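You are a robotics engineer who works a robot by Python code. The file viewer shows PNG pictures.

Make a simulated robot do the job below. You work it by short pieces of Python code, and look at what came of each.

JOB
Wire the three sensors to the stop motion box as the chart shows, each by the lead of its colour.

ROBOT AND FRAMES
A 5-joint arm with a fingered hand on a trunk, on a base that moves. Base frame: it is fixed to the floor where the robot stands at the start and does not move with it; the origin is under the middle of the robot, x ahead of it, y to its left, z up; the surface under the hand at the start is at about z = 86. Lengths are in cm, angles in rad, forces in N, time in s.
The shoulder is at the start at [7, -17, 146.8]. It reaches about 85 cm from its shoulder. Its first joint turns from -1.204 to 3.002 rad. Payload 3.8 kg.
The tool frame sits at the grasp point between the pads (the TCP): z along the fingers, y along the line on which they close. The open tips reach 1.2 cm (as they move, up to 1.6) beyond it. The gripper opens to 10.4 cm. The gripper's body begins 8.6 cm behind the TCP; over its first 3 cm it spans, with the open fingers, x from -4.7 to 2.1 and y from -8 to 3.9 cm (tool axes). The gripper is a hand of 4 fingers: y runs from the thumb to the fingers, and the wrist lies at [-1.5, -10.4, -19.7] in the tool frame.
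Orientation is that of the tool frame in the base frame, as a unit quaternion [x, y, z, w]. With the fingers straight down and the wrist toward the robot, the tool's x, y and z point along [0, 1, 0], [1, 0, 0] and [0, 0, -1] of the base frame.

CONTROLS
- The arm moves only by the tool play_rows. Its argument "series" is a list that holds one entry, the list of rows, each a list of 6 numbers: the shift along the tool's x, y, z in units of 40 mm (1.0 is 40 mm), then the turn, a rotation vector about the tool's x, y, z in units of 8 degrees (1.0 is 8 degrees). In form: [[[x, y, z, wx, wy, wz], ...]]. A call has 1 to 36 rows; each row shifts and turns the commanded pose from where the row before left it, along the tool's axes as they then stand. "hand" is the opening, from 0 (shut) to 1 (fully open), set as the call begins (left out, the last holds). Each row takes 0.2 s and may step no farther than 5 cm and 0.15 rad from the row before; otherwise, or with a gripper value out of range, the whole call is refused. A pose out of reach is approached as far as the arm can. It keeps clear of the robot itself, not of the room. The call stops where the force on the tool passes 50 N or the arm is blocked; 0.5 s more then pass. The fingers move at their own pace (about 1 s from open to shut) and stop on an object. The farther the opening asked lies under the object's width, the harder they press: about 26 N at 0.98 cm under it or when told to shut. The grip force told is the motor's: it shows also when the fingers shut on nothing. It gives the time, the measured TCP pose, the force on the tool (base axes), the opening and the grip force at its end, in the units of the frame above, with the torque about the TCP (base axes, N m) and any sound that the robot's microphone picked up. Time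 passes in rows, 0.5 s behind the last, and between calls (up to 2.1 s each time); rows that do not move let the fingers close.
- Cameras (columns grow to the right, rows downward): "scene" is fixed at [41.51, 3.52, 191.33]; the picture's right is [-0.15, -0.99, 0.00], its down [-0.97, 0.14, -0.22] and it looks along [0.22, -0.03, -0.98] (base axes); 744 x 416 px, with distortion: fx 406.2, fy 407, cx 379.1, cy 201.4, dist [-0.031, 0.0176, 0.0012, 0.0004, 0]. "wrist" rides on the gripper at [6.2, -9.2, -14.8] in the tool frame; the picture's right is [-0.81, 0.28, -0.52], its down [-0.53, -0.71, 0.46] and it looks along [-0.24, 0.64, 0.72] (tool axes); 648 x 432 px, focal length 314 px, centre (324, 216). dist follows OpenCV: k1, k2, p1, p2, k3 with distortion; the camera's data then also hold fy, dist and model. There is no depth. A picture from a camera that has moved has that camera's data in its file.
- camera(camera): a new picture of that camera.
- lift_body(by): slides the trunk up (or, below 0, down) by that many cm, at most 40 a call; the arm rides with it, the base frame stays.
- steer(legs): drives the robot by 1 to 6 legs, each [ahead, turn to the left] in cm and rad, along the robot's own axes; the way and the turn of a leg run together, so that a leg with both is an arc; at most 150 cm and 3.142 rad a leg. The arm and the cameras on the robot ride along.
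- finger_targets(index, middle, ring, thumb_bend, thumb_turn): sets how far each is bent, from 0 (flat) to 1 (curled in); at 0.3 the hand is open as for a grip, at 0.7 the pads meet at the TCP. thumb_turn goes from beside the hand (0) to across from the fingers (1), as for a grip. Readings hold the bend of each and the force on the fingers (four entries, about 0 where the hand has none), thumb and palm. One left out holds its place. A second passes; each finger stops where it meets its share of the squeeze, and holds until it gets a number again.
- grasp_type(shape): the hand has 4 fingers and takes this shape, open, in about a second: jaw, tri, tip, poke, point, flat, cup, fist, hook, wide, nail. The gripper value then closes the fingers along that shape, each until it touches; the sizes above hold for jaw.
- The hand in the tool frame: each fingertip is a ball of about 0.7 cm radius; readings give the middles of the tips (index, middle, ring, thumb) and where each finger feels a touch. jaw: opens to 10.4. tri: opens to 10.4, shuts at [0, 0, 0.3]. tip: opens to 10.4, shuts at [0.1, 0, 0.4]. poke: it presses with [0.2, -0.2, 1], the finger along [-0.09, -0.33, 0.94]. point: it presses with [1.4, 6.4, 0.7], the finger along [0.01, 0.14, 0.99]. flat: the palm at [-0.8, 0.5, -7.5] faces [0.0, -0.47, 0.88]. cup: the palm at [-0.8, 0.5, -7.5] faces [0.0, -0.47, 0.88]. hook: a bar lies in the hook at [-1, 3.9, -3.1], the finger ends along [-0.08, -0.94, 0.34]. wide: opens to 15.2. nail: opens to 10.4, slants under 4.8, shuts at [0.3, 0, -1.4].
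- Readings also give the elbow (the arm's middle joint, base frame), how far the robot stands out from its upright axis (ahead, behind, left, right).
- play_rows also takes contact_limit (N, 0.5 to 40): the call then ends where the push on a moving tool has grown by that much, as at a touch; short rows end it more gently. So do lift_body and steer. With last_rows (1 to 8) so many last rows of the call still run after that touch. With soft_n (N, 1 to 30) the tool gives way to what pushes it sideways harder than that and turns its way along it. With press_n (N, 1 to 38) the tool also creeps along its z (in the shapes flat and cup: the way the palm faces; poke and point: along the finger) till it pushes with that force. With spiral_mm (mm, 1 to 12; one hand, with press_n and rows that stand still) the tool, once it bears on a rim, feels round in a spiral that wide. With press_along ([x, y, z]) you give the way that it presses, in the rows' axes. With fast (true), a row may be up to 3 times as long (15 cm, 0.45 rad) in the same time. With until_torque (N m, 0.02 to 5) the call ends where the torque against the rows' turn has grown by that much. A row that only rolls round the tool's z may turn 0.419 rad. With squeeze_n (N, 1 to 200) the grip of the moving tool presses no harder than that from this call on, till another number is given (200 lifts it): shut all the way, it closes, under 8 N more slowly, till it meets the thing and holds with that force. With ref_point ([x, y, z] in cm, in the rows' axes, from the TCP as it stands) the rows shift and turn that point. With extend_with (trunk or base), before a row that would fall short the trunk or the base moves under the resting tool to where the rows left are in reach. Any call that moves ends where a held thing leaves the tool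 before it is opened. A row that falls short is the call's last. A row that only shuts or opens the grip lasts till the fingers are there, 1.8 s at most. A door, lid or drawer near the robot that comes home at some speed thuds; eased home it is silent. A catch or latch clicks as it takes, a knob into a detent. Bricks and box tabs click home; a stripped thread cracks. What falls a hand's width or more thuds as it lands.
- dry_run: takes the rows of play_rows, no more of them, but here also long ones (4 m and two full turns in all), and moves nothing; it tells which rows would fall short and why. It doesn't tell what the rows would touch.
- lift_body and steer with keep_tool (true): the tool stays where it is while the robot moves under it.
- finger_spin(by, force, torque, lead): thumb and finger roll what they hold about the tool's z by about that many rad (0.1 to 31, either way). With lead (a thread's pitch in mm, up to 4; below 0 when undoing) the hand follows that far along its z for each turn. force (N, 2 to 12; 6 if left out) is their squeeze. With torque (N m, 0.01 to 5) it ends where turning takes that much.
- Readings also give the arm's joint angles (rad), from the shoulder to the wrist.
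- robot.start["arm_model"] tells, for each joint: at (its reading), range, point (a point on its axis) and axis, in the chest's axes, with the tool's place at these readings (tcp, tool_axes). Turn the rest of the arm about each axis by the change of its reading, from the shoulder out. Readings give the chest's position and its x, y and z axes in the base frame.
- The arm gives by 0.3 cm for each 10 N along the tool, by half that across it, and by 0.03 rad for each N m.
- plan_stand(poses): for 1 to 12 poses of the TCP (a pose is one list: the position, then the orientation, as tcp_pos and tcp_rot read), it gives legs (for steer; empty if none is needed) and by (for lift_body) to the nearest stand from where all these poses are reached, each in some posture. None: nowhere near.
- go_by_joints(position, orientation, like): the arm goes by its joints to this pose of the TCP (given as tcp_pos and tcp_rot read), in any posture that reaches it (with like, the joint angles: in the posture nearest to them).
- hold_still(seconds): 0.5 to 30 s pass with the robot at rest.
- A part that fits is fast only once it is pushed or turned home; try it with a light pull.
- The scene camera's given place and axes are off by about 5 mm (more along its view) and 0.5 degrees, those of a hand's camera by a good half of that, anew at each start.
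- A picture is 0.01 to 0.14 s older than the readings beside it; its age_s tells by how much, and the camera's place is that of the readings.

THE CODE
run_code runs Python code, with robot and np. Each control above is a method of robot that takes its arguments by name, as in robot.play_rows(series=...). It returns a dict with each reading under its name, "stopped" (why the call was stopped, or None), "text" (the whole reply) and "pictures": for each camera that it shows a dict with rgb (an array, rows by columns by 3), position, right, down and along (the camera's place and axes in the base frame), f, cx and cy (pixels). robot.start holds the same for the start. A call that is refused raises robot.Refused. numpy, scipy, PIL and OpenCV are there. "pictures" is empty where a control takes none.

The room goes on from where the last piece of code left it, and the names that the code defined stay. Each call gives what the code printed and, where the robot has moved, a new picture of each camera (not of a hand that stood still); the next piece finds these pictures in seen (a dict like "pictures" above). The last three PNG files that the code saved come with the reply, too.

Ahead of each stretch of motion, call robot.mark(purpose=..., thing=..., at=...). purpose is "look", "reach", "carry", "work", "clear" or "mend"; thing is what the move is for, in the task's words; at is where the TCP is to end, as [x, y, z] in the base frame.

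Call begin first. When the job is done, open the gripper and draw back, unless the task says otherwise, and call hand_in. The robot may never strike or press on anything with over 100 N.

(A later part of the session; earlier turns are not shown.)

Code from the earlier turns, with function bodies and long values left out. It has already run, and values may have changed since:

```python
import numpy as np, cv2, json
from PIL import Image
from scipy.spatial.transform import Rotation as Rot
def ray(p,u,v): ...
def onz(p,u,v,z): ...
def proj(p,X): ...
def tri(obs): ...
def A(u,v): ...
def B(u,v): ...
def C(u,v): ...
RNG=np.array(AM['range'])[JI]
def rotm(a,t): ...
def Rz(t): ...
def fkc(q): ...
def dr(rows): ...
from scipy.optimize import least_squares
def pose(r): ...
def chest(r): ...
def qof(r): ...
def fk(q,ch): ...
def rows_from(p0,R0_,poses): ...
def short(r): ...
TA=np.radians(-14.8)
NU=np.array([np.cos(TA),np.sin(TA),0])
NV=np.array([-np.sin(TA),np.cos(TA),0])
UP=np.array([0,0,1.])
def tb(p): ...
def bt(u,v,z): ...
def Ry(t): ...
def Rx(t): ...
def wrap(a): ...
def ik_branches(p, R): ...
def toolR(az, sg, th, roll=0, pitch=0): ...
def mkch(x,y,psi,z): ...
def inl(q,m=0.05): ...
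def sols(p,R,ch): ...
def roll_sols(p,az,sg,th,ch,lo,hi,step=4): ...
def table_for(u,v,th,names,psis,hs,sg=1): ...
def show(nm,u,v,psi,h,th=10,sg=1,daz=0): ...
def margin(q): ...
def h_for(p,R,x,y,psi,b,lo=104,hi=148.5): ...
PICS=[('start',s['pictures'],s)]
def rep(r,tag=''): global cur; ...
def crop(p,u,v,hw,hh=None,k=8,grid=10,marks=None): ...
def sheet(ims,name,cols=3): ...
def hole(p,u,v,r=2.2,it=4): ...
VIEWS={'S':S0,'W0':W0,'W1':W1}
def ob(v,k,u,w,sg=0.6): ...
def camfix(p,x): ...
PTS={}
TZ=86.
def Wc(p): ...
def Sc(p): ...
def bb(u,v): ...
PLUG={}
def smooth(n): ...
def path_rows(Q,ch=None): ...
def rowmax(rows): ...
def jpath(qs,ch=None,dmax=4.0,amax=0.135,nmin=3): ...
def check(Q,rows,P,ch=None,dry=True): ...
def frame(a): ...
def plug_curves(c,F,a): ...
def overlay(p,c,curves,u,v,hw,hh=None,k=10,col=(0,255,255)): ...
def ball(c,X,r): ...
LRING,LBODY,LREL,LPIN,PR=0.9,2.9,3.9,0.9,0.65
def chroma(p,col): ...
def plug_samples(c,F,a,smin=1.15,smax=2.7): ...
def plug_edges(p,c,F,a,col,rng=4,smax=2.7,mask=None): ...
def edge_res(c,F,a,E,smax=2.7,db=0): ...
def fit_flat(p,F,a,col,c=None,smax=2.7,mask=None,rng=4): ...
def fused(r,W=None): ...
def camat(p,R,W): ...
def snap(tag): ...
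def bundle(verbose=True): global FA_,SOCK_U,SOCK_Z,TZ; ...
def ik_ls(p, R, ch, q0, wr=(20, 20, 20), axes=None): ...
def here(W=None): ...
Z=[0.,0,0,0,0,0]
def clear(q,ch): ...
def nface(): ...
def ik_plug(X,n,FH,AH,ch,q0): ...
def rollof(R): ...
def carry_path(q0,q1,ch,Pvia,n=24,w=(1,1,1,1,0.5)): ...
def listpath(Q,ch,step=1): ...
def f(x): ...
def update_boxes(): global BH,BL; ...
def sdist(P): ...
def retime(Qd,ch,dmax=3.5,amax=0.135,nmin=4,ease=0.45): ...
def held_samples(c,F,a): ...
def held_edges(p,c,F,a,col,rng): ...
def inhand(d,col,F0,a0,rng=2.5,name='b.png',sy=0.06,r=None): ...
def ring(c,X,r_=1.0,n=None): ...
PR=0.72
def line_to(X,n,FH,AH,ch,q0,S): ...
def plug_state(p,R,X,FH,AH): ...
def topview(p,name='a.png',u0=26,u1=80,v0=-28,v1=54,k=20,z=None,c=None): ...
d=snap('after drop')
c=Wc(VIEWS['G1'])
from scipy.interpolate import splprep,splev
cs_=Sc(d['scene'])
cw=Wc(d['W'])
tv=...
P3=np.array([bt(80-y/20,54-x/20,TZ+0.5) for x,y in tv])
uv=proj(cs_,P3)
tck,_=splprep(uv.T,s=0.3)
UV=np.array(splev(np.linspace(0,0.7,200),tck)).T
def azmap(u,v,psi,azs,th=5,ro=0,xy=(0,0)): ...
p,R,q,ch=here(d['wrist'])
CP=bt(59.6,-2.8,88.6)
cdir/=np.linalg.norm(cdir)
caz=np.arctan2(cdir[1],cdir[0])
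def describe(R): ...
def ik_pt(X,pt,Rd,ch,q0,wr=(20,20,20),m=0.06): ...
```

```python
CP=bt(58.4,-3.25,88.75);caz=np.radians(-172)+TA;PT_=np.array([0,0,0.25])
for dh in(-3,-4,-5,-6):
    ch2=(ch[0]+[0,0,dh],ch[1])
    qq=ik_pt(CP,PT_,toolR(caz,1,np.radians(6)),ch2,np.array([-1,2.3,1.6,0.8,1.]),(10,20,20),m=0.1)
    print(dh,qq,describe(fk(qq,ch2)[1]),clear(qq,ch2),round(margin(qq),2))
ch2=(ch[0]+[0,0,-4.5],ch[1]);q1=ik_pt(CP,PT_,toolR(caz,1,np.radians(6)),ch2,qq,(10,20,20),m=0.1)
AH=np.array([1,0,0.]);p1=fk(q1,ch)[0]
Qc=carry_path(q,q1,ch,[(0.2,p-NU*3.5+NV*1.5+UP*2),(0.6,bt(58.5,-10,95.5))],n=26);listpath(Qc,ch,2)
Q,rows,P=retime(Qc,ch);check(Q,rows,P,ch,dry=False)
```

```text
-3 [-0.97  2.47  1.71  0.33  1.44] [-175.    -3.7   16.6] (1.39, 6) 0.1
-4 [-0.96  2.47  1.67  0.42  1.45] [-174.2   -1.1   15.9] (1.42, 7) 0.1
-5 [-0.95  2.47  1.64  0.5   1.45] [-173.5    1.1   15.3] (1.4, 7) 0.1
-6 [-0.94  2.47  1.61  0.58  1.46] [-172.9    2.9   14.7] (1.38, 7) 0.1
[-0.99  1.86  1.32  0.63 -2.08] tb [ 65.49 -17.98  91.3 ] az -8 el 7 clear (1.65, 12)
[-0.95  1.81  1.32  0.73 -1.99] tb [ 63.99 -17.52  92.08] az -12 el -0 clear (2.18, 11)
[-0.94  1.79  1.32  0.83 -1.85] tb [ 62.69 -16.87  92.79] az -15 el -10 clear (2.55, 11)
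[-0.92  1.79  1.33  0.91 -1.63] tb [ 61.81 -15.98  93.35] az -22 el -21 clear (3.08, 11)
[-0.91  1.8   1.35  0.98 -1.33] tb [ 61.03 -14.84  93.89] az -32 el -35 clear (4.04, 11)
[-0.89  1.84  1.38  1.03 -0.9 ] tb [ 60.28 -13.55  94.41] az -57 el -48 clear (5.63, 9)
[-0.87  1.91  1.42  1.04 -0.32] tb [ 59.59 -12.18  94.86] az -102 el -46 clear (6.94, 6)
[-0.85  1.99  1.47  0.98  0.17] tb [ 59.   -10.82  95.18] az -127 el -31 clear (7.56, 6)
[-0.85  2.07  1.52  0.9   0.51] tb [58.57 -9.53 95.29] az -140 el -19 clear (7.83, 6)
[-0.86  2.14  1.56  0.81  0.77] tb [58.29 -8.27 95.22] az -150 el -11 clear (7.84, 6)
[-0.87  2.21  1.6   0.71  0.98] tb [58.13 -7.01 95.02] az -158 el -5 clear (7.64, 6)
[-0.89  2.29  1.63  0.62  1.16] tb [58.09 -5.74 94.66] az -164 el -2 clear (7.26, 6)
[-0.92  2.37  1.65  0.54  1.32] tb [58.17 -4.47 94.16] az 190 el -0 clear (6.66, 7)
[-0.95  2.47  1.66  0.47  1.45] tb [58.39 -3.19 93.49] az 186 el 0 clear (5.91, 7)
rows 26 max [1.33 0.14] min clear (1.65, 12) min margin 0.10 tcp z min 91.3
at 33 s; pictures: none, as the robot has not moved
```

```python
robot.mark(purpose='mend',thing='orange lead: draw the dropped plug away from the box by its cord',at=[float(x) for x in CP])
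r=rep(robot.play_rows(series=[rows],hand=0.32,squeeze_n=10),'to cord');d=snap('over cord')
c=Wc(d['W']);p,R=d['pose']
Image.fromarray(crop(d['W'],320,310,110,100,6,20,marks=proj(c,[CP,bt(60.92,-2.05,88.02),bt(62.35,-1.13,87.33),bt(59.54,-2.81,88.61),p+R@PT_-UP*4.5]))).save('b.png')
```

```text
to cord | stop: None | t 39.7 | tcp [55.61, -18.03, 93.43] tb [58.37 -3.23 93.43] | F [-0.4, 0.2, -0.7] M [0.0, 0.01, 0.03] | gap 3.41 grip 0.0
   q [-0.95  2.47  1.66  0.46  1.45] chest [-0.05, -0.04, 125.31] xyh [-0.03, 0.07, 0.296] out [54.3, 27.2, 30.9, 45.6] tips [[0.9, 2.4, 0.39], [-0.85, 2.34, 0.37], [-2.56, -0.68, -5.48], [-0.02, -2.44, 0.28]] ff [0.0, 0.1, 0.1, 0.0, 0.1, 0.0]
   extra {"joints allow a turn about the tool's z of": [0.0, 0.0]}
at 41 s; pictures: scene, wrist, b.png
```

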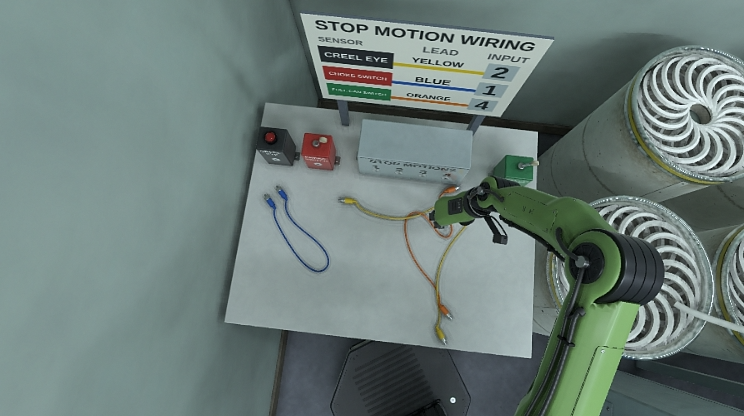

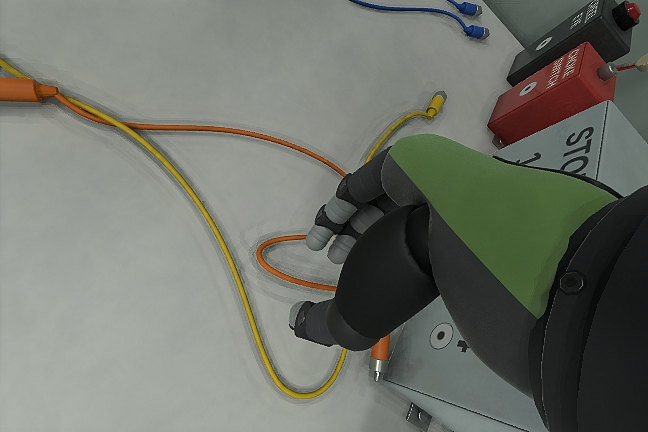

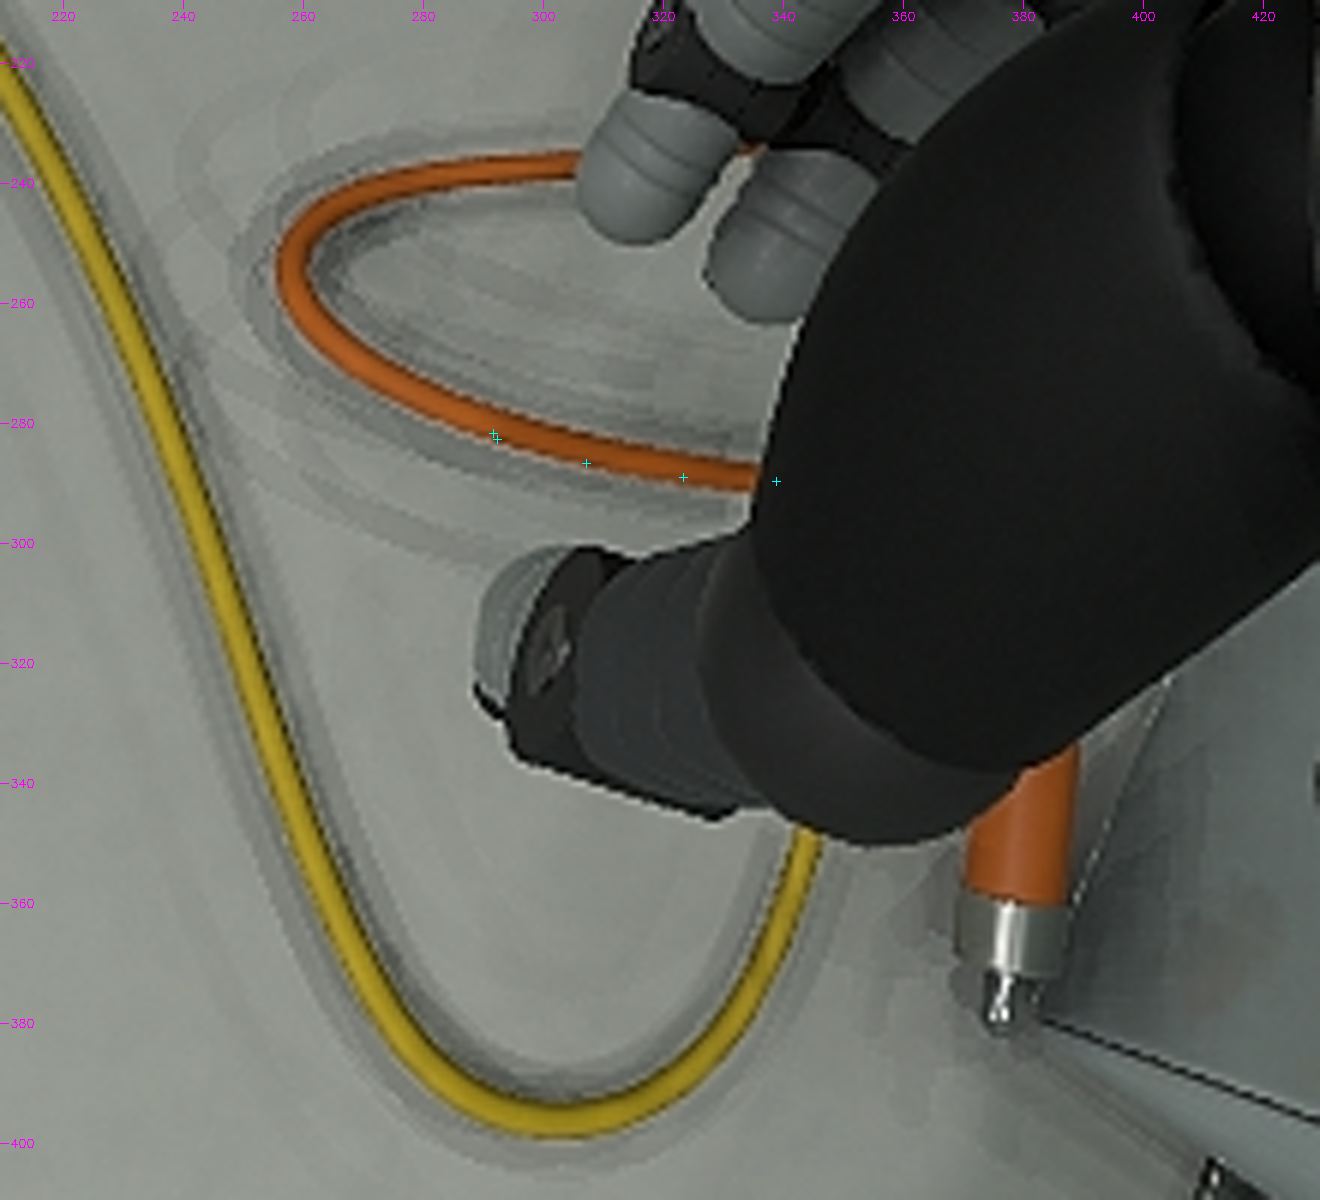

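```python
cw2=Wc(d['W']);tck,_=splprep(np.array([(259,260),(264,268),(275,274.5),(290,280),(305,284),(320,287),(335,289.2)]).T,s=0.5);UV=np.array(splev(np.linspace(0,1,200),tck)).T
L=[]
for w in[(290,391),(305,400),(320,406),(335,409)]:
    best=min((tri([(cw,*w),(cw2,*x)]) for x in UV),key=lambda t:t[1][0]);print(w,tb(best[0]),best[1],R.T@(best[0]-p+UP*4.5));L.append(best[0])
VIEWS['C1']=d['W']
for k in('in4','red','black'):
    uv=proj(cw2,PTS[k])[0];h_=hole(d['W'],*uv,r=4 if k=='in4' else 2.2);print(k,uv,h_);ob('C1',k,*h_,0.3)
bundle()
```

```text
(290, 391) [60.88 -1.94 87.95] [0.0, 0.0] [-2.65  1.16  0.68]
(305, 400) [59.48 -2.64 88.5 ] [0.0, 0.0] [-1.18  0.47  0.3 ]
(320, 406) [58.16 -3.19 88.7 ] [0.01, 0.01] [0.19 0.02 0.21]
(335, 409) [56.82 -3.51 88.5 ] [0.0, 0.0] [ 1.56 -0.1   0.44]
in4 [440.71 335.97] (440.048810910065, 335.72590344121147)
red [527.84  89.37] (527.2661628984978, 88.3424673203552)
black [543.94  44.08] (543.7014032499231, 43.56000313458732)
wrist [ 0.17 -0.02 -0.02] [-0.09 -0.12 -0.38] sd [0.04 0.05 0.07] [0.11 0.11 0.12]
scene [0.07 0.05 0.3 ] [ 0.01  0.41 -0.25]
table z 86.21 sock z 90.95 u 69.92 ang -14.56 sd [0.11 0.1  0.08] cost 24.5 291
big [('tool', 2, [0.1, 1.5]), ('tool', 6, [-1.6, -1.2]), ('tool', 8, [1.2, 0.5]), ('W0', 'greenBL', [0.6, 1.6]), ('W1', 'greenBL', [-0.9, -1.2])]
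at 41 s; pictures: none, as the robot has not moved
```

```python
def windows(u,v,psi,xy=(0,0),th=5,azs=range(-180,180,10)):
    o=[]
    for az in azs:
        best=None
        for ro in(0,5,-5):
            for b in(0,1):
                for h,q_ in h_for(bt(u,v,86),toolR(np.radians(az)+TA,1,np.radians(th),np.radians(ro)),xy[0],xy[1],np.radians(psi),b,lo=108):
                    if margin(q_)>0.05 and best is None: best='%d:%.0f%s%s'%(az,h,'U' if q_[1]>1.3 else 'D','' if ro==0 else '+' if ro>0 else '-')
            if best: break
        if best:o.append(best)
    print((u,v),'psi',psi,' '.join(o))
for uv in[(50,-12),(56,-14)]:
    for psi in(17,27,37,47): windows(*uv,psi)
for uv in[(31.5,-3),(37,-3)]:
    for psi in(-25,-10,0,8,17,27): windows(*uv,psi,azs=range(-170,-110,10))
for psi in(0,17,27,37,47,60): windows(61.5,24,psi,azs=range(70,120,10))
```

```text
(50, -12) psi 17 -180:126U -170:125U -160:125U -150:122U- -50:147D -40:144D+ 40:129D+ 50:125D 60:129D 70:133D 80:139D 90:126U 100:128U+ 110:127U 120:128U+ 130:128U+ 140:128U+ 150:128U+ 160:127U 170:127U
(50, -12) psi 27 -170:130U- -30:145D- -20:146D -10:148D+ 0:144D+ 10:142D+ 20:133D 30:133D 40:133D 50:134D 60:135D 70:135D 80:136D 90:134D 100:136D 110:136D 120:136D 130:135D 140:136D- 150:134U
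(50, -12) psi 37 -180:135U- 0:146D- 10:148D 20:145D 30:143D 40:141D 50:139D 60:137D 70:144D+ 80:137D+ 100:143D+ 110:142D+ 120:146D 130:143D 140:141D 150:140D 160:138D 170:137U
(50, -12) psi 47 30:144D- 40:146D 50:142D 60:145D+ 130:147D+ 140:147D 150:145D 160:143D 170:141D
(56, -14) psi 17 -180:122U -170:121U -160:120U -150:120U -140:117U- -50:143D -40:144D+ 20:129D+ 30:132D+ 40:127D 50:131D 60:135D 70:141D 80:139D- 90:127U 100:127U 110:127U 120:127U+ 130:127U 140:126U 150:126U 160:125U 170:123U
(56, -14) psi 27 -180:129U -170:128U -160:125U- -30:144D- -20:147D -10:143D 0:140D 10:139D 20:138D 30:138D 40:139D 50:140D 60:141D 70:143D 80:135D- 100:133U 110:136D- 120:136D- 130:135D- 140:133U 150:132U+ 160:131U+ 170:130U+
(56, -14) psi 37 -180:132U- 10:146D- 20:143D- 30:148D 40:146D 50:145D 60:144D 70:143D 90:138U+ 100:145D 110:143D 120:142D 130:140D 140:139D 150:137D 160:136U 170:134U
(56, -14) psi 47 -180:136D- 40:146D- 50:143D- 60:145D 80:145D+ 110:147D+ 120:145D+ 130:147D 140:144D 150:142D 160:140D 170:138D
(31.5, -3) psi -25 -140:147D+ -130:147D
(31.5, -3) psi -10 
(31.5, -3) psi 0 
(31.5, -3) psi 8 
(31.5, -3) psi 17 -170:123U -160:123U -150:122U -140:121U -130:121U -120:119U-
(31.5, -3) psi 27 
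(37, -3) psi -25 -120:147D
(37, -3) psi -10 
(37, -3) psi 0 
(37, -3) psi 8 -170:111U
(37, -3) psi 17 -170:123U -160:122U -150:122U -140:121U -130:121U -120:119U-
(37, -3) psi 27 
(61.5, 24) psi 0 
(61.5, 24) psi 17 
(61.5, 24) psi 27 110:117D
(61.5, 24) psi 37 90:112D+ 100:125D 110:145D
(61.5, 24) psi 47 70:125D+ 80:122D 90:131D 100:140D 110:142D-
(61.5, 24) psi 60 70:139D 80:142D 90:144D 100:140D- 110:145D-
at 41 s; pictures: none, as the robot has not moved
```

```python
p,R,q,ch=here(d['wrist']);CP=L[0]*0.8+L[1]*0.2;print(tb(CP))
for dh in(-4,-5,-6,-8):
    ch2=(ch[0]+[0,0,dh],ch[1])
    qq=ik_pt(CP,PT_,toolR(np.radians(-165)+TA,1,np.radians(12)),ch2,q,(10,20,20),m=0.07);p2,R2=fk(qq,ch2)
    print(dh,qq,describe(R2),clear(qq,ch2),round(margin(qq),2),[np.round(R2.T@(x-p2),2).tolist() for x in L[:2]],'finger z',(p2+R2@[-0.9,1.8,0.4])[2]-0.7-TZ)
```

```text
[60.6  -2.08 88.06]
-4 [-0.95  2.5   1.8   0.06  1.42] [-176.   -14.7   18.1] (0.56, 6) 0.07 [[-0.27, 0.23, 0.4], [0.99, -0.63, -0.27]] finger z 0.7231870855020333
-5 [-0.94  2.5   1.74  0.22  1.38] [-172.   -10.9   17.7] (0.6, 6) 0.07 [[-0.28, 0.17, 0.38], [1.07, -0.56, -0.25]] finger z 0.6495405870529396
-6 [-0.93  2.5   1.69  0.34  1.39] [-170.9   -7.9   16.9] (0.64, 6) 0.07 [[-0.29, 0.15, 0.37], [1.11, -0.52, -0.21]] finger z 0.6152370704126326
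-8 [-0.9   2.5   1.63  0.5   1.4 ] [-169.8   -3.7   15.5] (0.72, 6) 0.07 [[-0.3, 0.13, 0.35], [1.16, -0.47, -0.15]] finger z 0.5806337594650302
at 41 s; pictures: none, as the robot has not moved
```

```python
CP=L[0]*0.45+L[1]*0.55;ch2=(ch[0]+[0,0,-5.5],ch[1])
q1=ik_pt(CP,PT_,toolR(np.radians(-165)+TA,1,np.radians(12)),ch2,q,(10,20,20),m=0.07);print(q1,describe(fk(q1,ch2)[1]))
Q,rows,P=jpath([q,q1],ch);check(Q,rows,P,ch,dry=False)
robot.mark(purpose='mend',thing='orange lead: draw the dropped plug away from the box by its cord',at=[float(x) for x in fk(q1,ch2)[0]])
rep(robot.play_rows(series=[rows],hand=0.24),'shift');r=rep(robot.lift_body(by=-5.5),'down');d=snap('at cord')
p,R=d['pose'];print([np.round(R.T@(x-p),2).tolist() for x in L])
Image.fromarray(crop(d['W'],310,280,60,50,10,10,marks=proj(Wc(d['W']),L+[p+R@PT_]))).save('b.png')
```

```text
[-0.94  2.5   1.68  0.37  1.38] [-170.2   -6.2   17. ]
rows 3 max [0.82 0.05] min clear (5.83, 7) min margin 0.07 tcp z min 93.4
shift | stop: None | t 42.9 | tcp [57.46, -17.54, 93.83] tb [60.03 -2.28 93.83] | F [0.0, -0.3, -0.4] M [-0.02, -0.02, 0.03] | gap 2.58 grip 0.1
   q [-0.94  2.5   1.68  0.37  1.38] chest [-0.02, 0.01, 125.3] xyh [-0.03, 0.07, 0.296] out [55.3, 27.2, 30.9, 44.6] tips [[0.73, 1.93, 0.32], [-0.9, 1.89, 0.4], [-2.5, -0.67, -5.66], [-0.04, -1.96, 0.25]] ff [0.1, 0.0, 0.1, 0.1, 0.0, 0.0]
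   extra {"joints allow a turn about the tool's z of": [0.0, 0.0]}
down | stop: None | t 44.4 | tcp [57.46, -17.53, 88.44] tb [60.03 -2.27 88.44] | F [0.1, 0.8, -0.5] M [-0.04, 0.03, 0.0] | gap 2.47 grip 0.0
   q [-0.94  2.5   1.68  0.37  1.38] chest [0.01, 0.06, 119.97] xyh [-0.02, 0.07, 0.296] out [55.3, 27.2, 30.9, 44.5] tips [[0.79, 2.03, 0.41], [-0.89, 1.97, 0.38], [-2.46, -0.71, -5.51], [-0.04, -1.96, 0.25]] ff [0.0, 0.0, 0.0, 0.0, 0.0, 0.0]
[[-0.8, 0.34, 0.51], [0.63, -0.31, -0.03], [2.0, -0.71, -0.28], [3.39, -0.78, -0.21]]
at 45 s; pictures: scene, wrist, b.png
```

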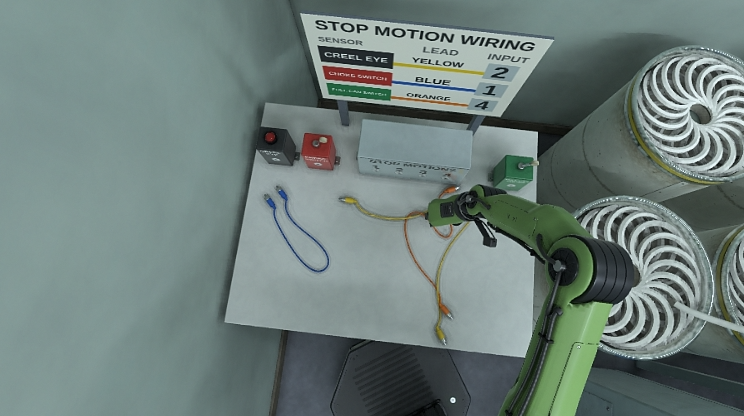

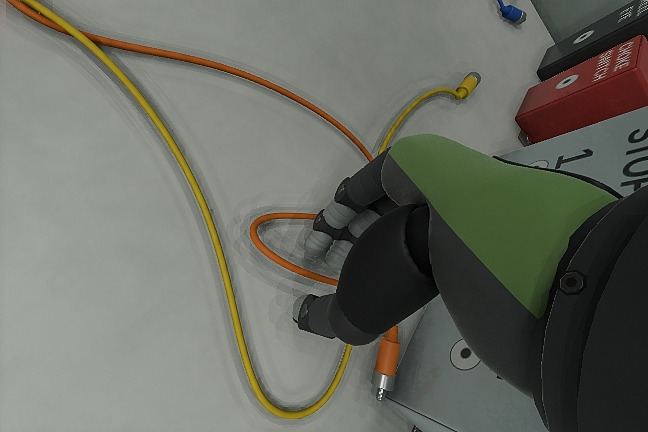

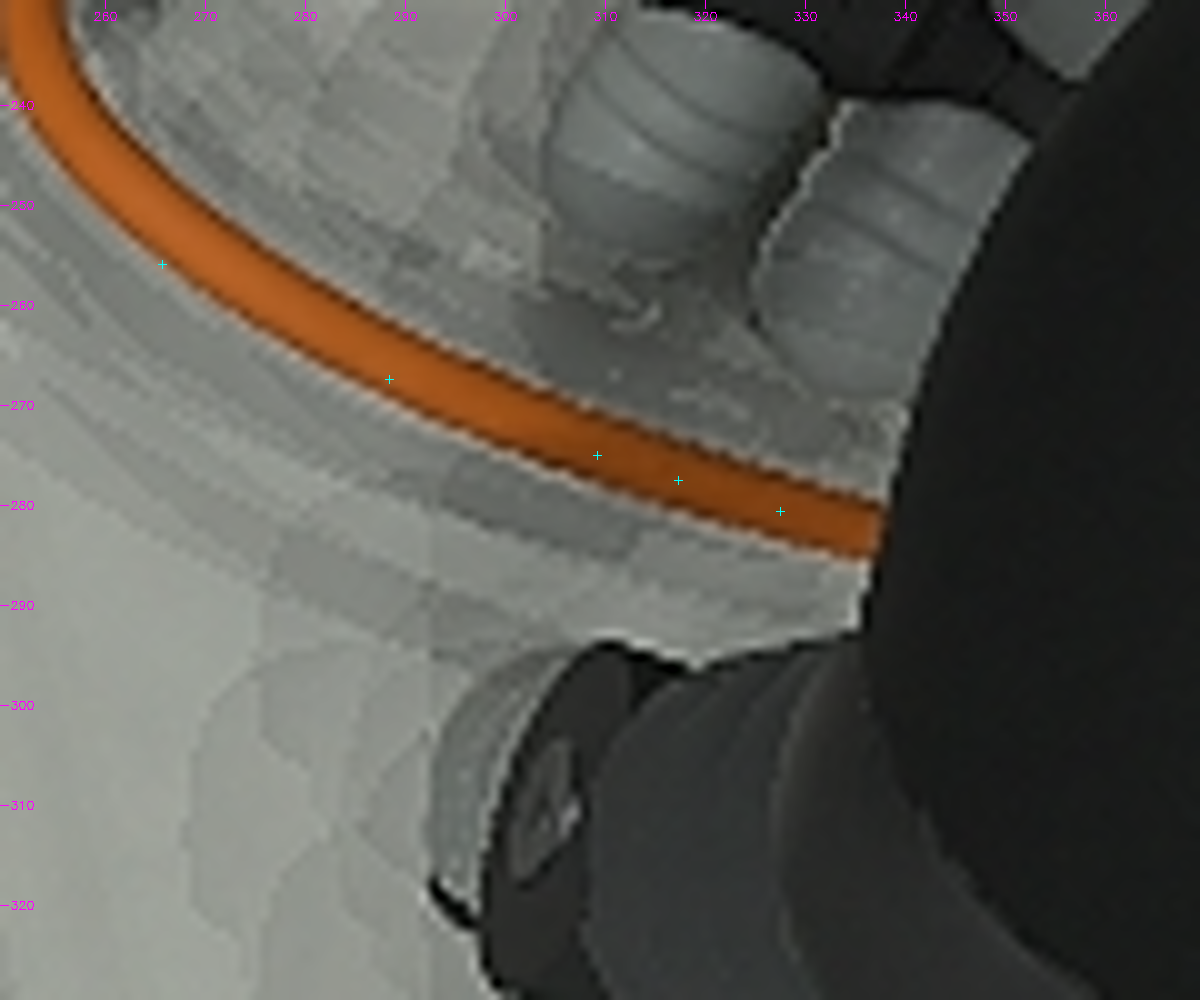

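```python
from scipy.interpolate import CubicSpline
def cart_path(q0,ch,vias,Rds,wr=(10,10,15),n=30,pt=np.zeros(3),m=0.07):
    from scipy.spatial.transform import Slerp
    p0,R0_=fk(q0,ch);pts=np.array([p0+R0_@pt]+list(vias));t=np.r_[0,np.cumsum(np.linalg.norm(np.diff(pts,axis=0),axis=1)**0.7)];t/=t[-1]
    cs=CubicSpline(t,pts,bc_type='natural');sl=Slerp(np.linspace(0,1,len(Rds)+1),Rot.from_matrix([R0_]+list(Rds)));Q=[q0]
    for x in np.linspace(0,1,n+1)[1:]: Q.append(ik_pt(cs(x),pt,sl(x).as_matrix(),ch,Q[-1],wr,m))
    return np.array(Q)
p,R,q,ch=here(d['wrist'])
Qc=cart_path(q,ch,[bt(59.3,-4,93.5),bt(57.8,-9,96.3),bt(55,-13.5,95.3),bt(50,-15,92),bt(43.5,-15,88.8)],[toolR(np.radians(180)+TA,1,np.radians(5))])
for x in Qc[::3]: print(x,tb(fk(x,ch)[0]),describe(fk(x,ch)[1]),clear(x,ch))
Q,rows,P=retime(Qc,ch,dmax=2.0,amax=0.1);check(Q,rows,P,ch,dry=False)
```

```text
[-0.94  2.5   1.68  0.37  1.38] [60.07 -2.25 88.45] [-170.1   -6.2   17.1] (0.8, 6)
[-0.86  2.41  1.66  0.52  1.37] [59.69 -2.91 91.33] [-171.3   -3.    11.2] (3.83, 6)
[-0.81  2.33  1.58  0.72  1.38] [59.22 -4.26 93.82] [-171.9    2.4    5.9] (6.37, 7)
[-0.8   2.24  1.49  0.94  1.4 ] [58.57 -6.63 95.58] [-172.     8.7    1. ] (6.55, 15)
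[-0.8   2.16  1.39  1.12  1.4 ] [57.62 -9.48 96.35] [-171.5   14.3   -3.5] (7.07, 15)
[-0.82  2.09  1.33  1.24  1.38] [ 56.24 -12.12  96.02] [-170.8   18.8   -7.5] (6.97, 5)
[-0.85  2.02  1.32  1.31  1.37] [ 54.34 -13.96  94.86] [-170.1   22.4  -11. ] (6.87, 5)
[-0.88  1.96  1.34  1.33  1.35] [ 51.94 -14.79  93.23] [-169.3   25.6  -14.1] (5.82, 8)
[-0.91  1.91  1.38  1.33  1.33] [ 49.23 -15.04  91.56] [-168.4   28.5  -17.1] (4.12, 8)
[-0.94  1.86  1.43  1.32  1.32] [ 46.4  -15.07  90.11] [-167.2   31.3  -20.1] (2.65, 8)
[-0.98  1.81  1.49  1.3   1.29] [ 43.5 -15.   88.8] [-166.    33.7  -23.2] (1.31, 8)
rows 17 max [1.99 0.09] min clear (0.8, 6) min margin 0.07 tcp z min 88.4
at 45 s; pictures: none, as the robot has not moved
```

```python
robot.mark(purpose='mend',thing='orange lead: draw the dropped plug away from the box by its cord',at=[float(x) for x in P[-1][0]])
r=rep(robot.play_rows(series=[[Z]*3],hand=0.0,squeeze_n=10),'pinch');d=snap('pinched')
Image.fromarray(crop(d['W'],310,280,60,50,10,10)).save('b.png')
if r['finger_gap']>-0.3:
    r=rep(robot.play_rows(series=[rows]),'draw')
d=snap('drawn');topview(d['scene'])
```

```text
pinch | stop: None | t 47.1 | tcp [57.34, -17.64, 88.47] tb [59.94 -2.41 88.47] | F [0.8, -0.2, 0.6] M [0.0, 0.01, 0.03] | gap 0.03 grip 9.6
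   q [-0.94  2.5   1.68  0.37  1.38] chest [0.03, 0.05, 119.98] xyh [-0.03, 0.07, 0.296] out [55.2, 27.2, 30.9, 44.5] tips [[0.88, 0.17, 0.43], [-0.87, 0.39, 0.46], [-2.44, -0.75, -5.81], [-0.05, -0.88, 0.46]] ff [0.2, 0.0, 0.0, 0.1, 0.1, 0.0]
   extra {'mean force': [-0.16, 0.03, -0.09], "joints allow a turn about the tool's z of": [0.0, 0.0]}
draw | stop: None | t 51.4 | tcp [38.25, -25.55, 88.86] tb [ 43.51 -14.93  88.86] | F [0.5, 0.4, -0.5] M [0.01, -0.02, 0.0] | gap 0.03 grip 9.7
   q [-0.98  1.82  1.49  1.3   1.29] chest [0.03, 0.04, 119.98] xyh [-0.02, 0.07, 0.296] out [37.4, 27.2, 30.9, 60.5] tips [[0.87, 0.02, 0.31], [-0.87, 0.39, 0.46], [-2.52, -0.52, -6.58], [-0.16, -0.93, 0.35]] ff [0.0, 0.1, 0.0, 0.1, 0.0, 0.0]
   extra {"joints allow a turn about the tool's z of": [0.0, 0.0]}
at 53 s; pictures: scene, wrist, b.png, a.png
```

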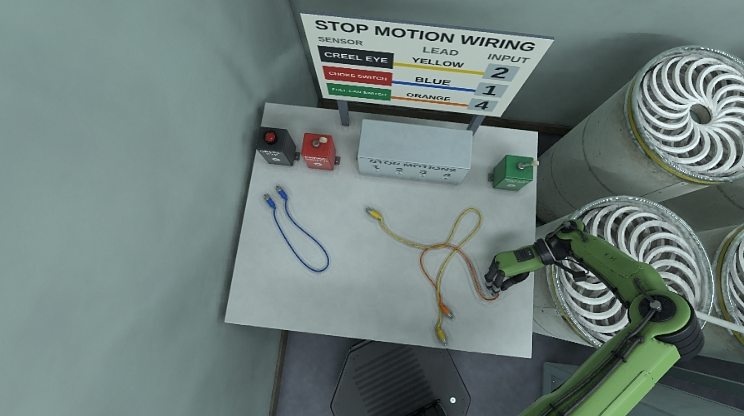

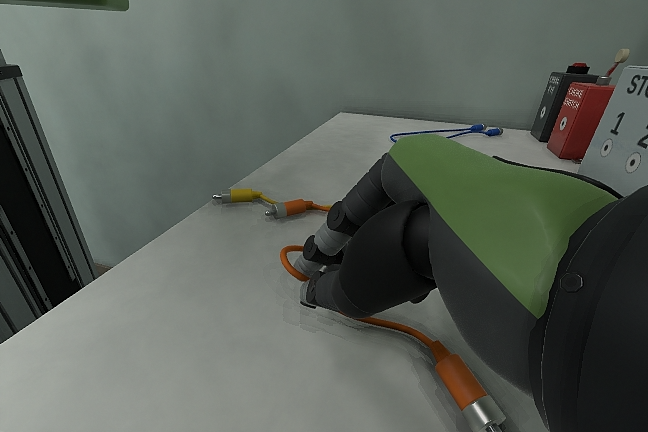

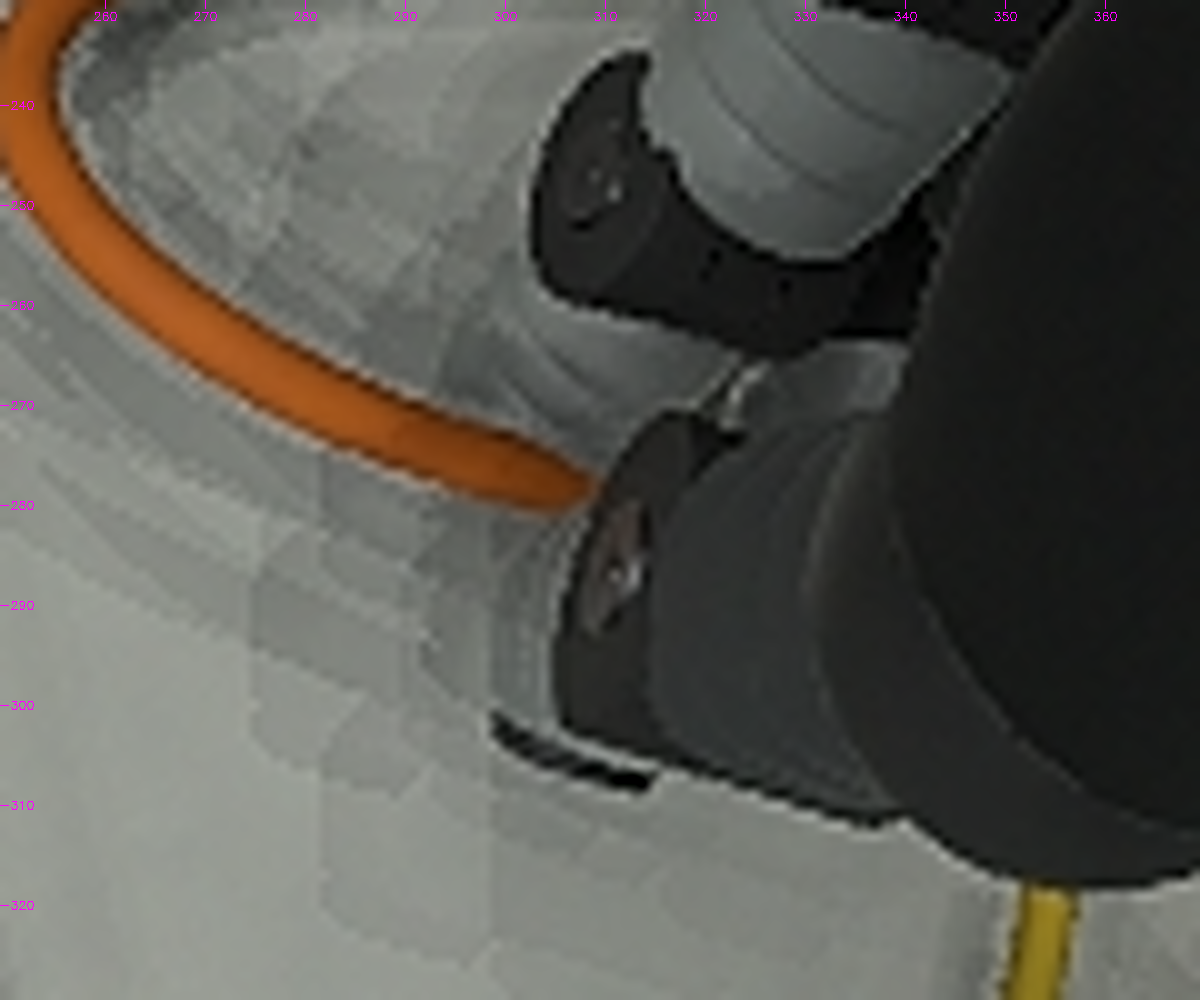

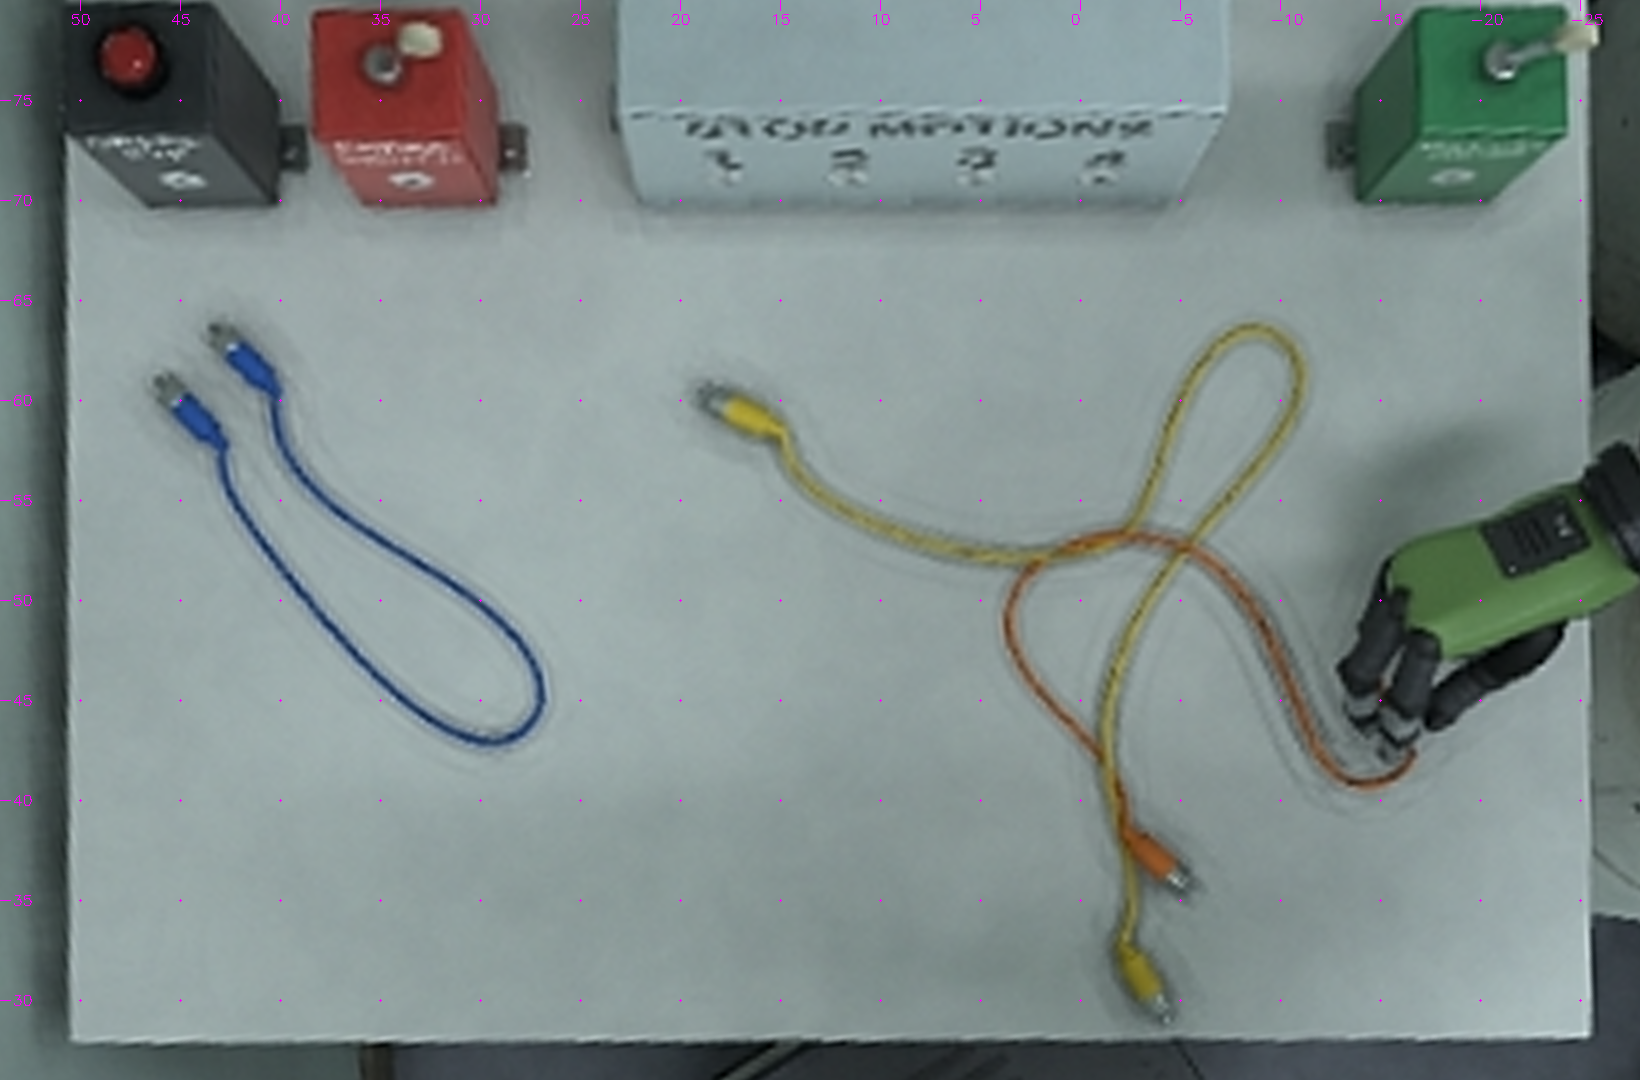

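```python
def guess(c,uv_ring,uv_rear):
    A_=onz(c,*uv_ring,TZ+PR);B_=onz(c,*uv_rear,TZ+PR);a_=(A_-B_)/np.linalg.norm(A_-B_);return (A_+B_)/2+a_*(LRING+LBODY)/2,a_
def pinfo(F,a): return 'centre %s az %.1f'%(tb(F-a*1.5)[:2],np.degrees(wrap(np.arctan2(a[1],a[0])-TA)))
c=Wc(d['W']);F,a=guess(c,(474,401),(447,360));print(pinfo(F,a));F,a=fit_flat(d['W'],F,a,'o',rng=6);print(pinfo(F,a))
sheet([overlay(d['W'],c,plug_curves(c,F,a),420,360,100,72,8)],'b.png')
for uv in[(410,331),(385,323),(360,318)]: print([tb(onz(c,*uv,z)) for z in(86.45,87.2)])
```

```text
centre [ 51.7  -17.94] az -59.1
  fit [ 45.91 -32.28  86.93] az -72.2 n 27 rms 0.21 db -0.78
centre [ 51.82 -18.22] az -57.4
[array([ 49.08, -14.94,  86.45]), array([ 49.  , -15.66,  87.2 ])]
[array([ 47.63, -14.82,  86.45]), array([ 47.63, -15.55,  87.2 ])]
[array([ 46.15, -14.93,  86.45]), array([ 46.23, -15.66,  87.2 ])]
at 53 s; pictures: b.png
```

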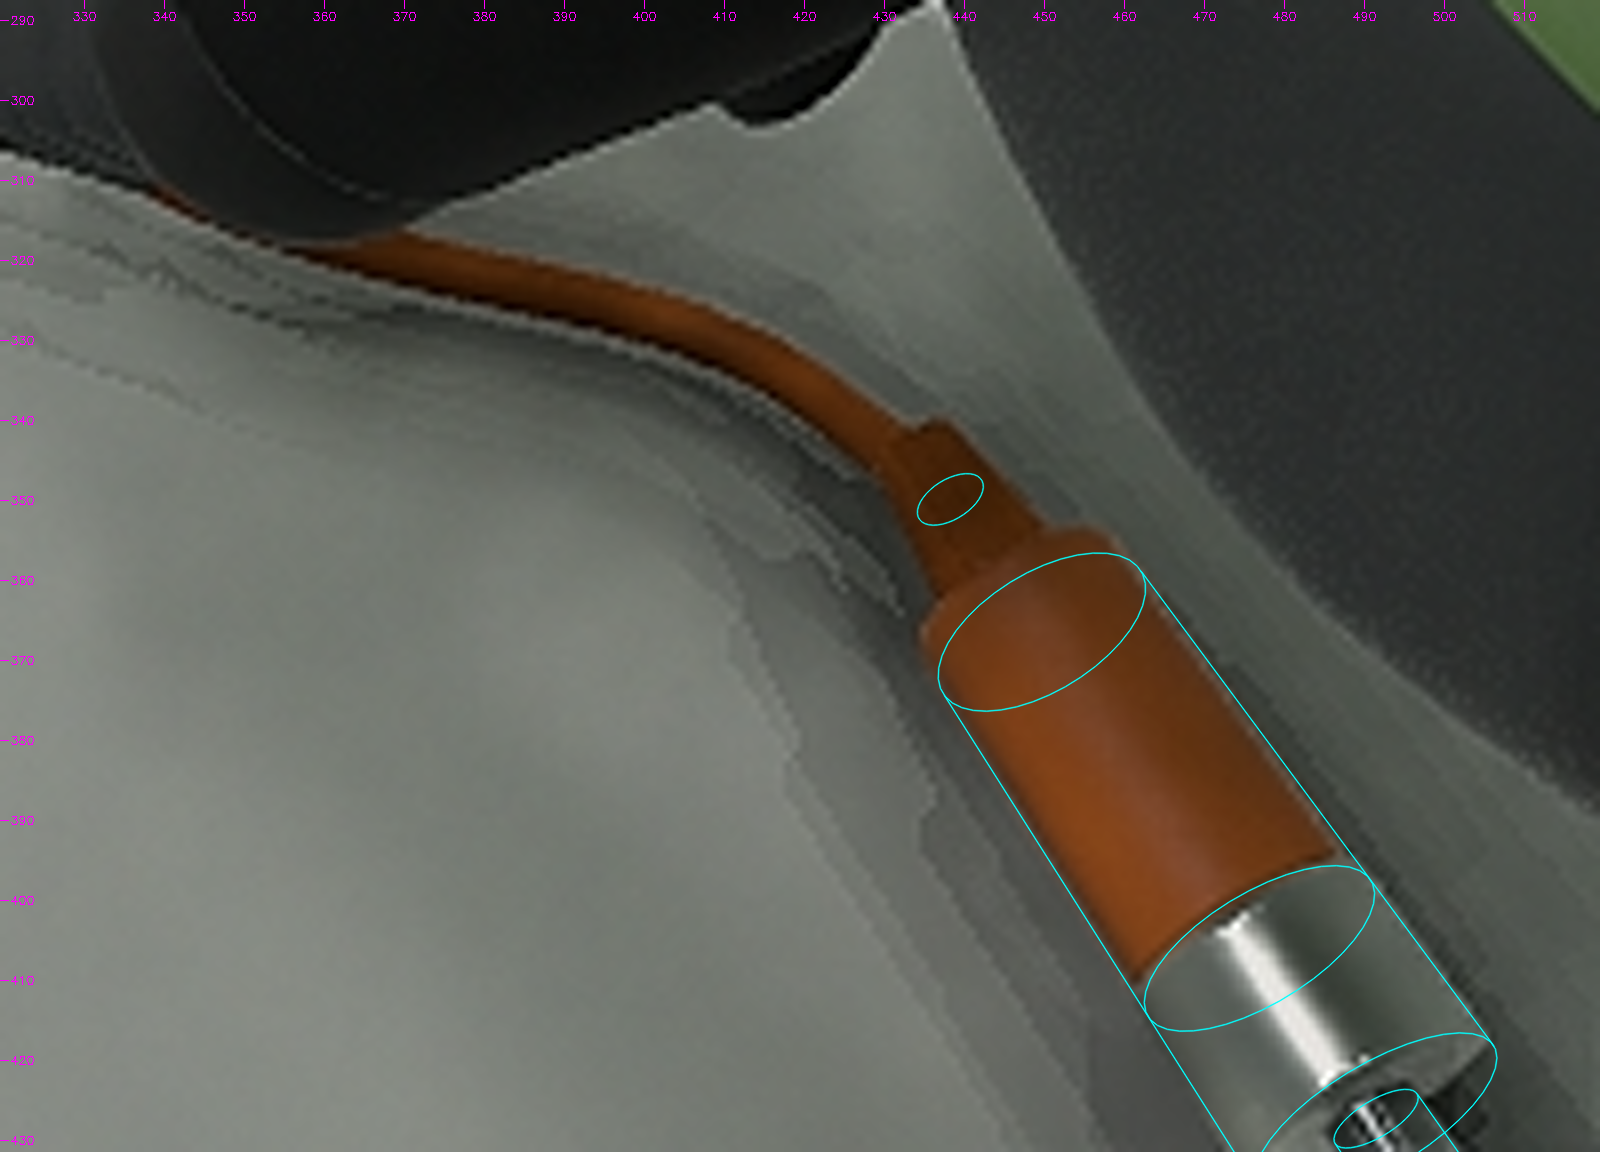

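```python
def best_grasp(F,a,xy,psi,th0=5,pinch=np.array([0.3,0,-1.3]),back=2.1,hs=np.arange(112,148.6,1.5),seeds=None,top=3,verbose=True):
    az=np.arctan2(a[1],a[0]);Rd=toolR(az,1,np.radians(th0));X=F-a*back;out=[]
    for h in hs:
        ch_=mkch(xy[0],xy[1],np.radians(psi),h)
        for q0,e in sols(X-Rd@pinch,Rd,ch_):
            if abs(e)>0.45 or margin(q0)<-0.3: continue
            qq=ik_pt(X,pinch,Rd,ch_,q0,(20,10,6),m=0.06);p1,R1=fk(qq,ch_);er=Rot.from_matrix(Rd.T@R1).as_rotvec(degrees=True)
            if np.linalg.norm(p1+R1@pinch-X)<0.05: out.append((np.linalg.norm(er*[1,.5,.3]),h,qq,er))
    out.sort(key=lambda o:o[0])
    if verbose:
        for o in out[:top]: print('   psi',psi,'cost %.1f h %.1f'%o[:2],o[2],'err(roll,th,yaw)',o[3],'margin %.2f'%margin(o[2]))
    return out
for (u,v,az) in[(51.8,-18.2,-57),(47,-16,-30),(47,-16,-10)]:
    a_=np.array([np.cos(np.radians(az)+TA),np.sin(np.radians(az)+TA),0]);print(u,v,az)
    for psi in(10,17,24): best_grasp(bt(u,v,86.8)+a_*1.5,a_,(0,0),psi,top=1)
```

```text
51.8 -18.2 -57
   psi 10 cost 0.2 h 143.5 [ 0.43  0.3   0.84 -1.89  2.82] err(roll,th,yaw) [ 0.06 -0.27  0.53] margin 0.12
   psi 17 cost 2.2 h 148.0 [ 0.4   0.35  0.66 -1.69  2.84] err(roll,th,yaw) [-0.69  2.91 -5.12] margin 0.16
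   psi 24 cost 5.9 h 148.0 [ 0.22  0.41  0.84 -1.72  2.86] err(roll,th,yaw) [ -1.52   8.16 -13.09] margin 0.14
47 -16 -30
   psi 10 cost 5.7 h 145.0 [ 0.22  0.26  1.15 -1.94  2.64] err(roll,th,yaw) [ 1.87 -6.41 14.53] margin 0.07
   psi 17 cost 2.0 h 145.0 [ 0.07  0.33  1.3  -1.92  2.63] err(roll,th,yaw) [ 0.68 -2.48  4.91] margin 0.08
   psi 24 cost 0.9 h 148.0 [-0.03  0.38  1.26 -1.78  2.67] err(roll,th,yaw) [-0.28  1.19 -2.13] margin 0.23
47 -16 -10
   psi 10 cost 9.9 h 143.5 [ 0.13  0.28  1.35 -1.95  2.45] err(roll,th,yaw) [ 6.11 -7.09 23.09] margin 0.06
   psi 17 cost 5.3 h 142.0 [-0.03  0.38  1.54 -1.95  2.4 ] err(roll,th,yaw) [ 3.75 -4.29 10.06] margin 0.06
   psi 24 cost 0.2 h 140.5 [-0.2   0.47  1.69 -1.94  2.45] err(roll,th,yaw) [ 0.11 -0.29  0.51] margin 0.07
at 53 s; pictures: none, as the robot has not moved
```

```python
PLUG['o2']=(F,a)
robot.mark(purpose='clear',thing='orange lead',at=[38.25,-25.55,116.5])
rep(robot.play_rows(series=[[Z]*2],hand=0.25),'open');d1=snap('released')
r=rep(robot.lift_body(by=28.0),'up');d=snap('raised');topview(d['scene'])
sheet([d1['wrist']['rgb'],d['wrist']['rgb']],'b.png')
```

```text
open | stop: None | t 54.8 | tcp [38.26, -25.55, 88.86] tb [ 43.52 -14.93  88.86] | F [0.6, 0.4, -0.9] M [0.0, 0.01, 0.02] | gap 2.55 grip 0.0
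   q [-0.98  1.82  1.49  1.3   1.29] chest [0.03, 0.04, 119.98] xyh [-0.03, 0.07, 0.296] out [37.4, 27.2, 30.9, 60.5] tips [[0.87, 1.96, 0.42], [-0.89, 2.05, 0.29], [-2.52, -0.66, -5.53], [-0.02, -2.16, 0.27]] ff [0.0, 0.1, 0.0, 0.0, 0.1, 0.1]
   extra {'mean force': [0.04, 0.03, 0.08], "joints allow a turn about the tool's z of": [0.0, 0.0]}
up | stop: None | t 59.4 | tcp [38.34, -25.63, 116.69] tb [ 43.62 -14.99 116.69] | F [0.4, -0.1, -0.3] M [-0.01, 0.01, -0.03] | gap 2.55 grip 0.0
   q [-0.97  1.81  1.49  1.31  1.3 ] chest [0.14, -0.06, 147.83] xyh [-0.03, 0.07, 0.296] out [37.4, 27.2, 30.9, 60.6] tips [[0.87, 1.96, 0.42], [-0.89, 2.05, 0.29], [-2.52, -0.66, -5.53], [-0.02, -2.16, 0.27]] ff [0.1, 0.1, 0.1, 0.0, 0.0, 0.0]
at 59 s; pictures: scene, wrist, a.png, b.png
```

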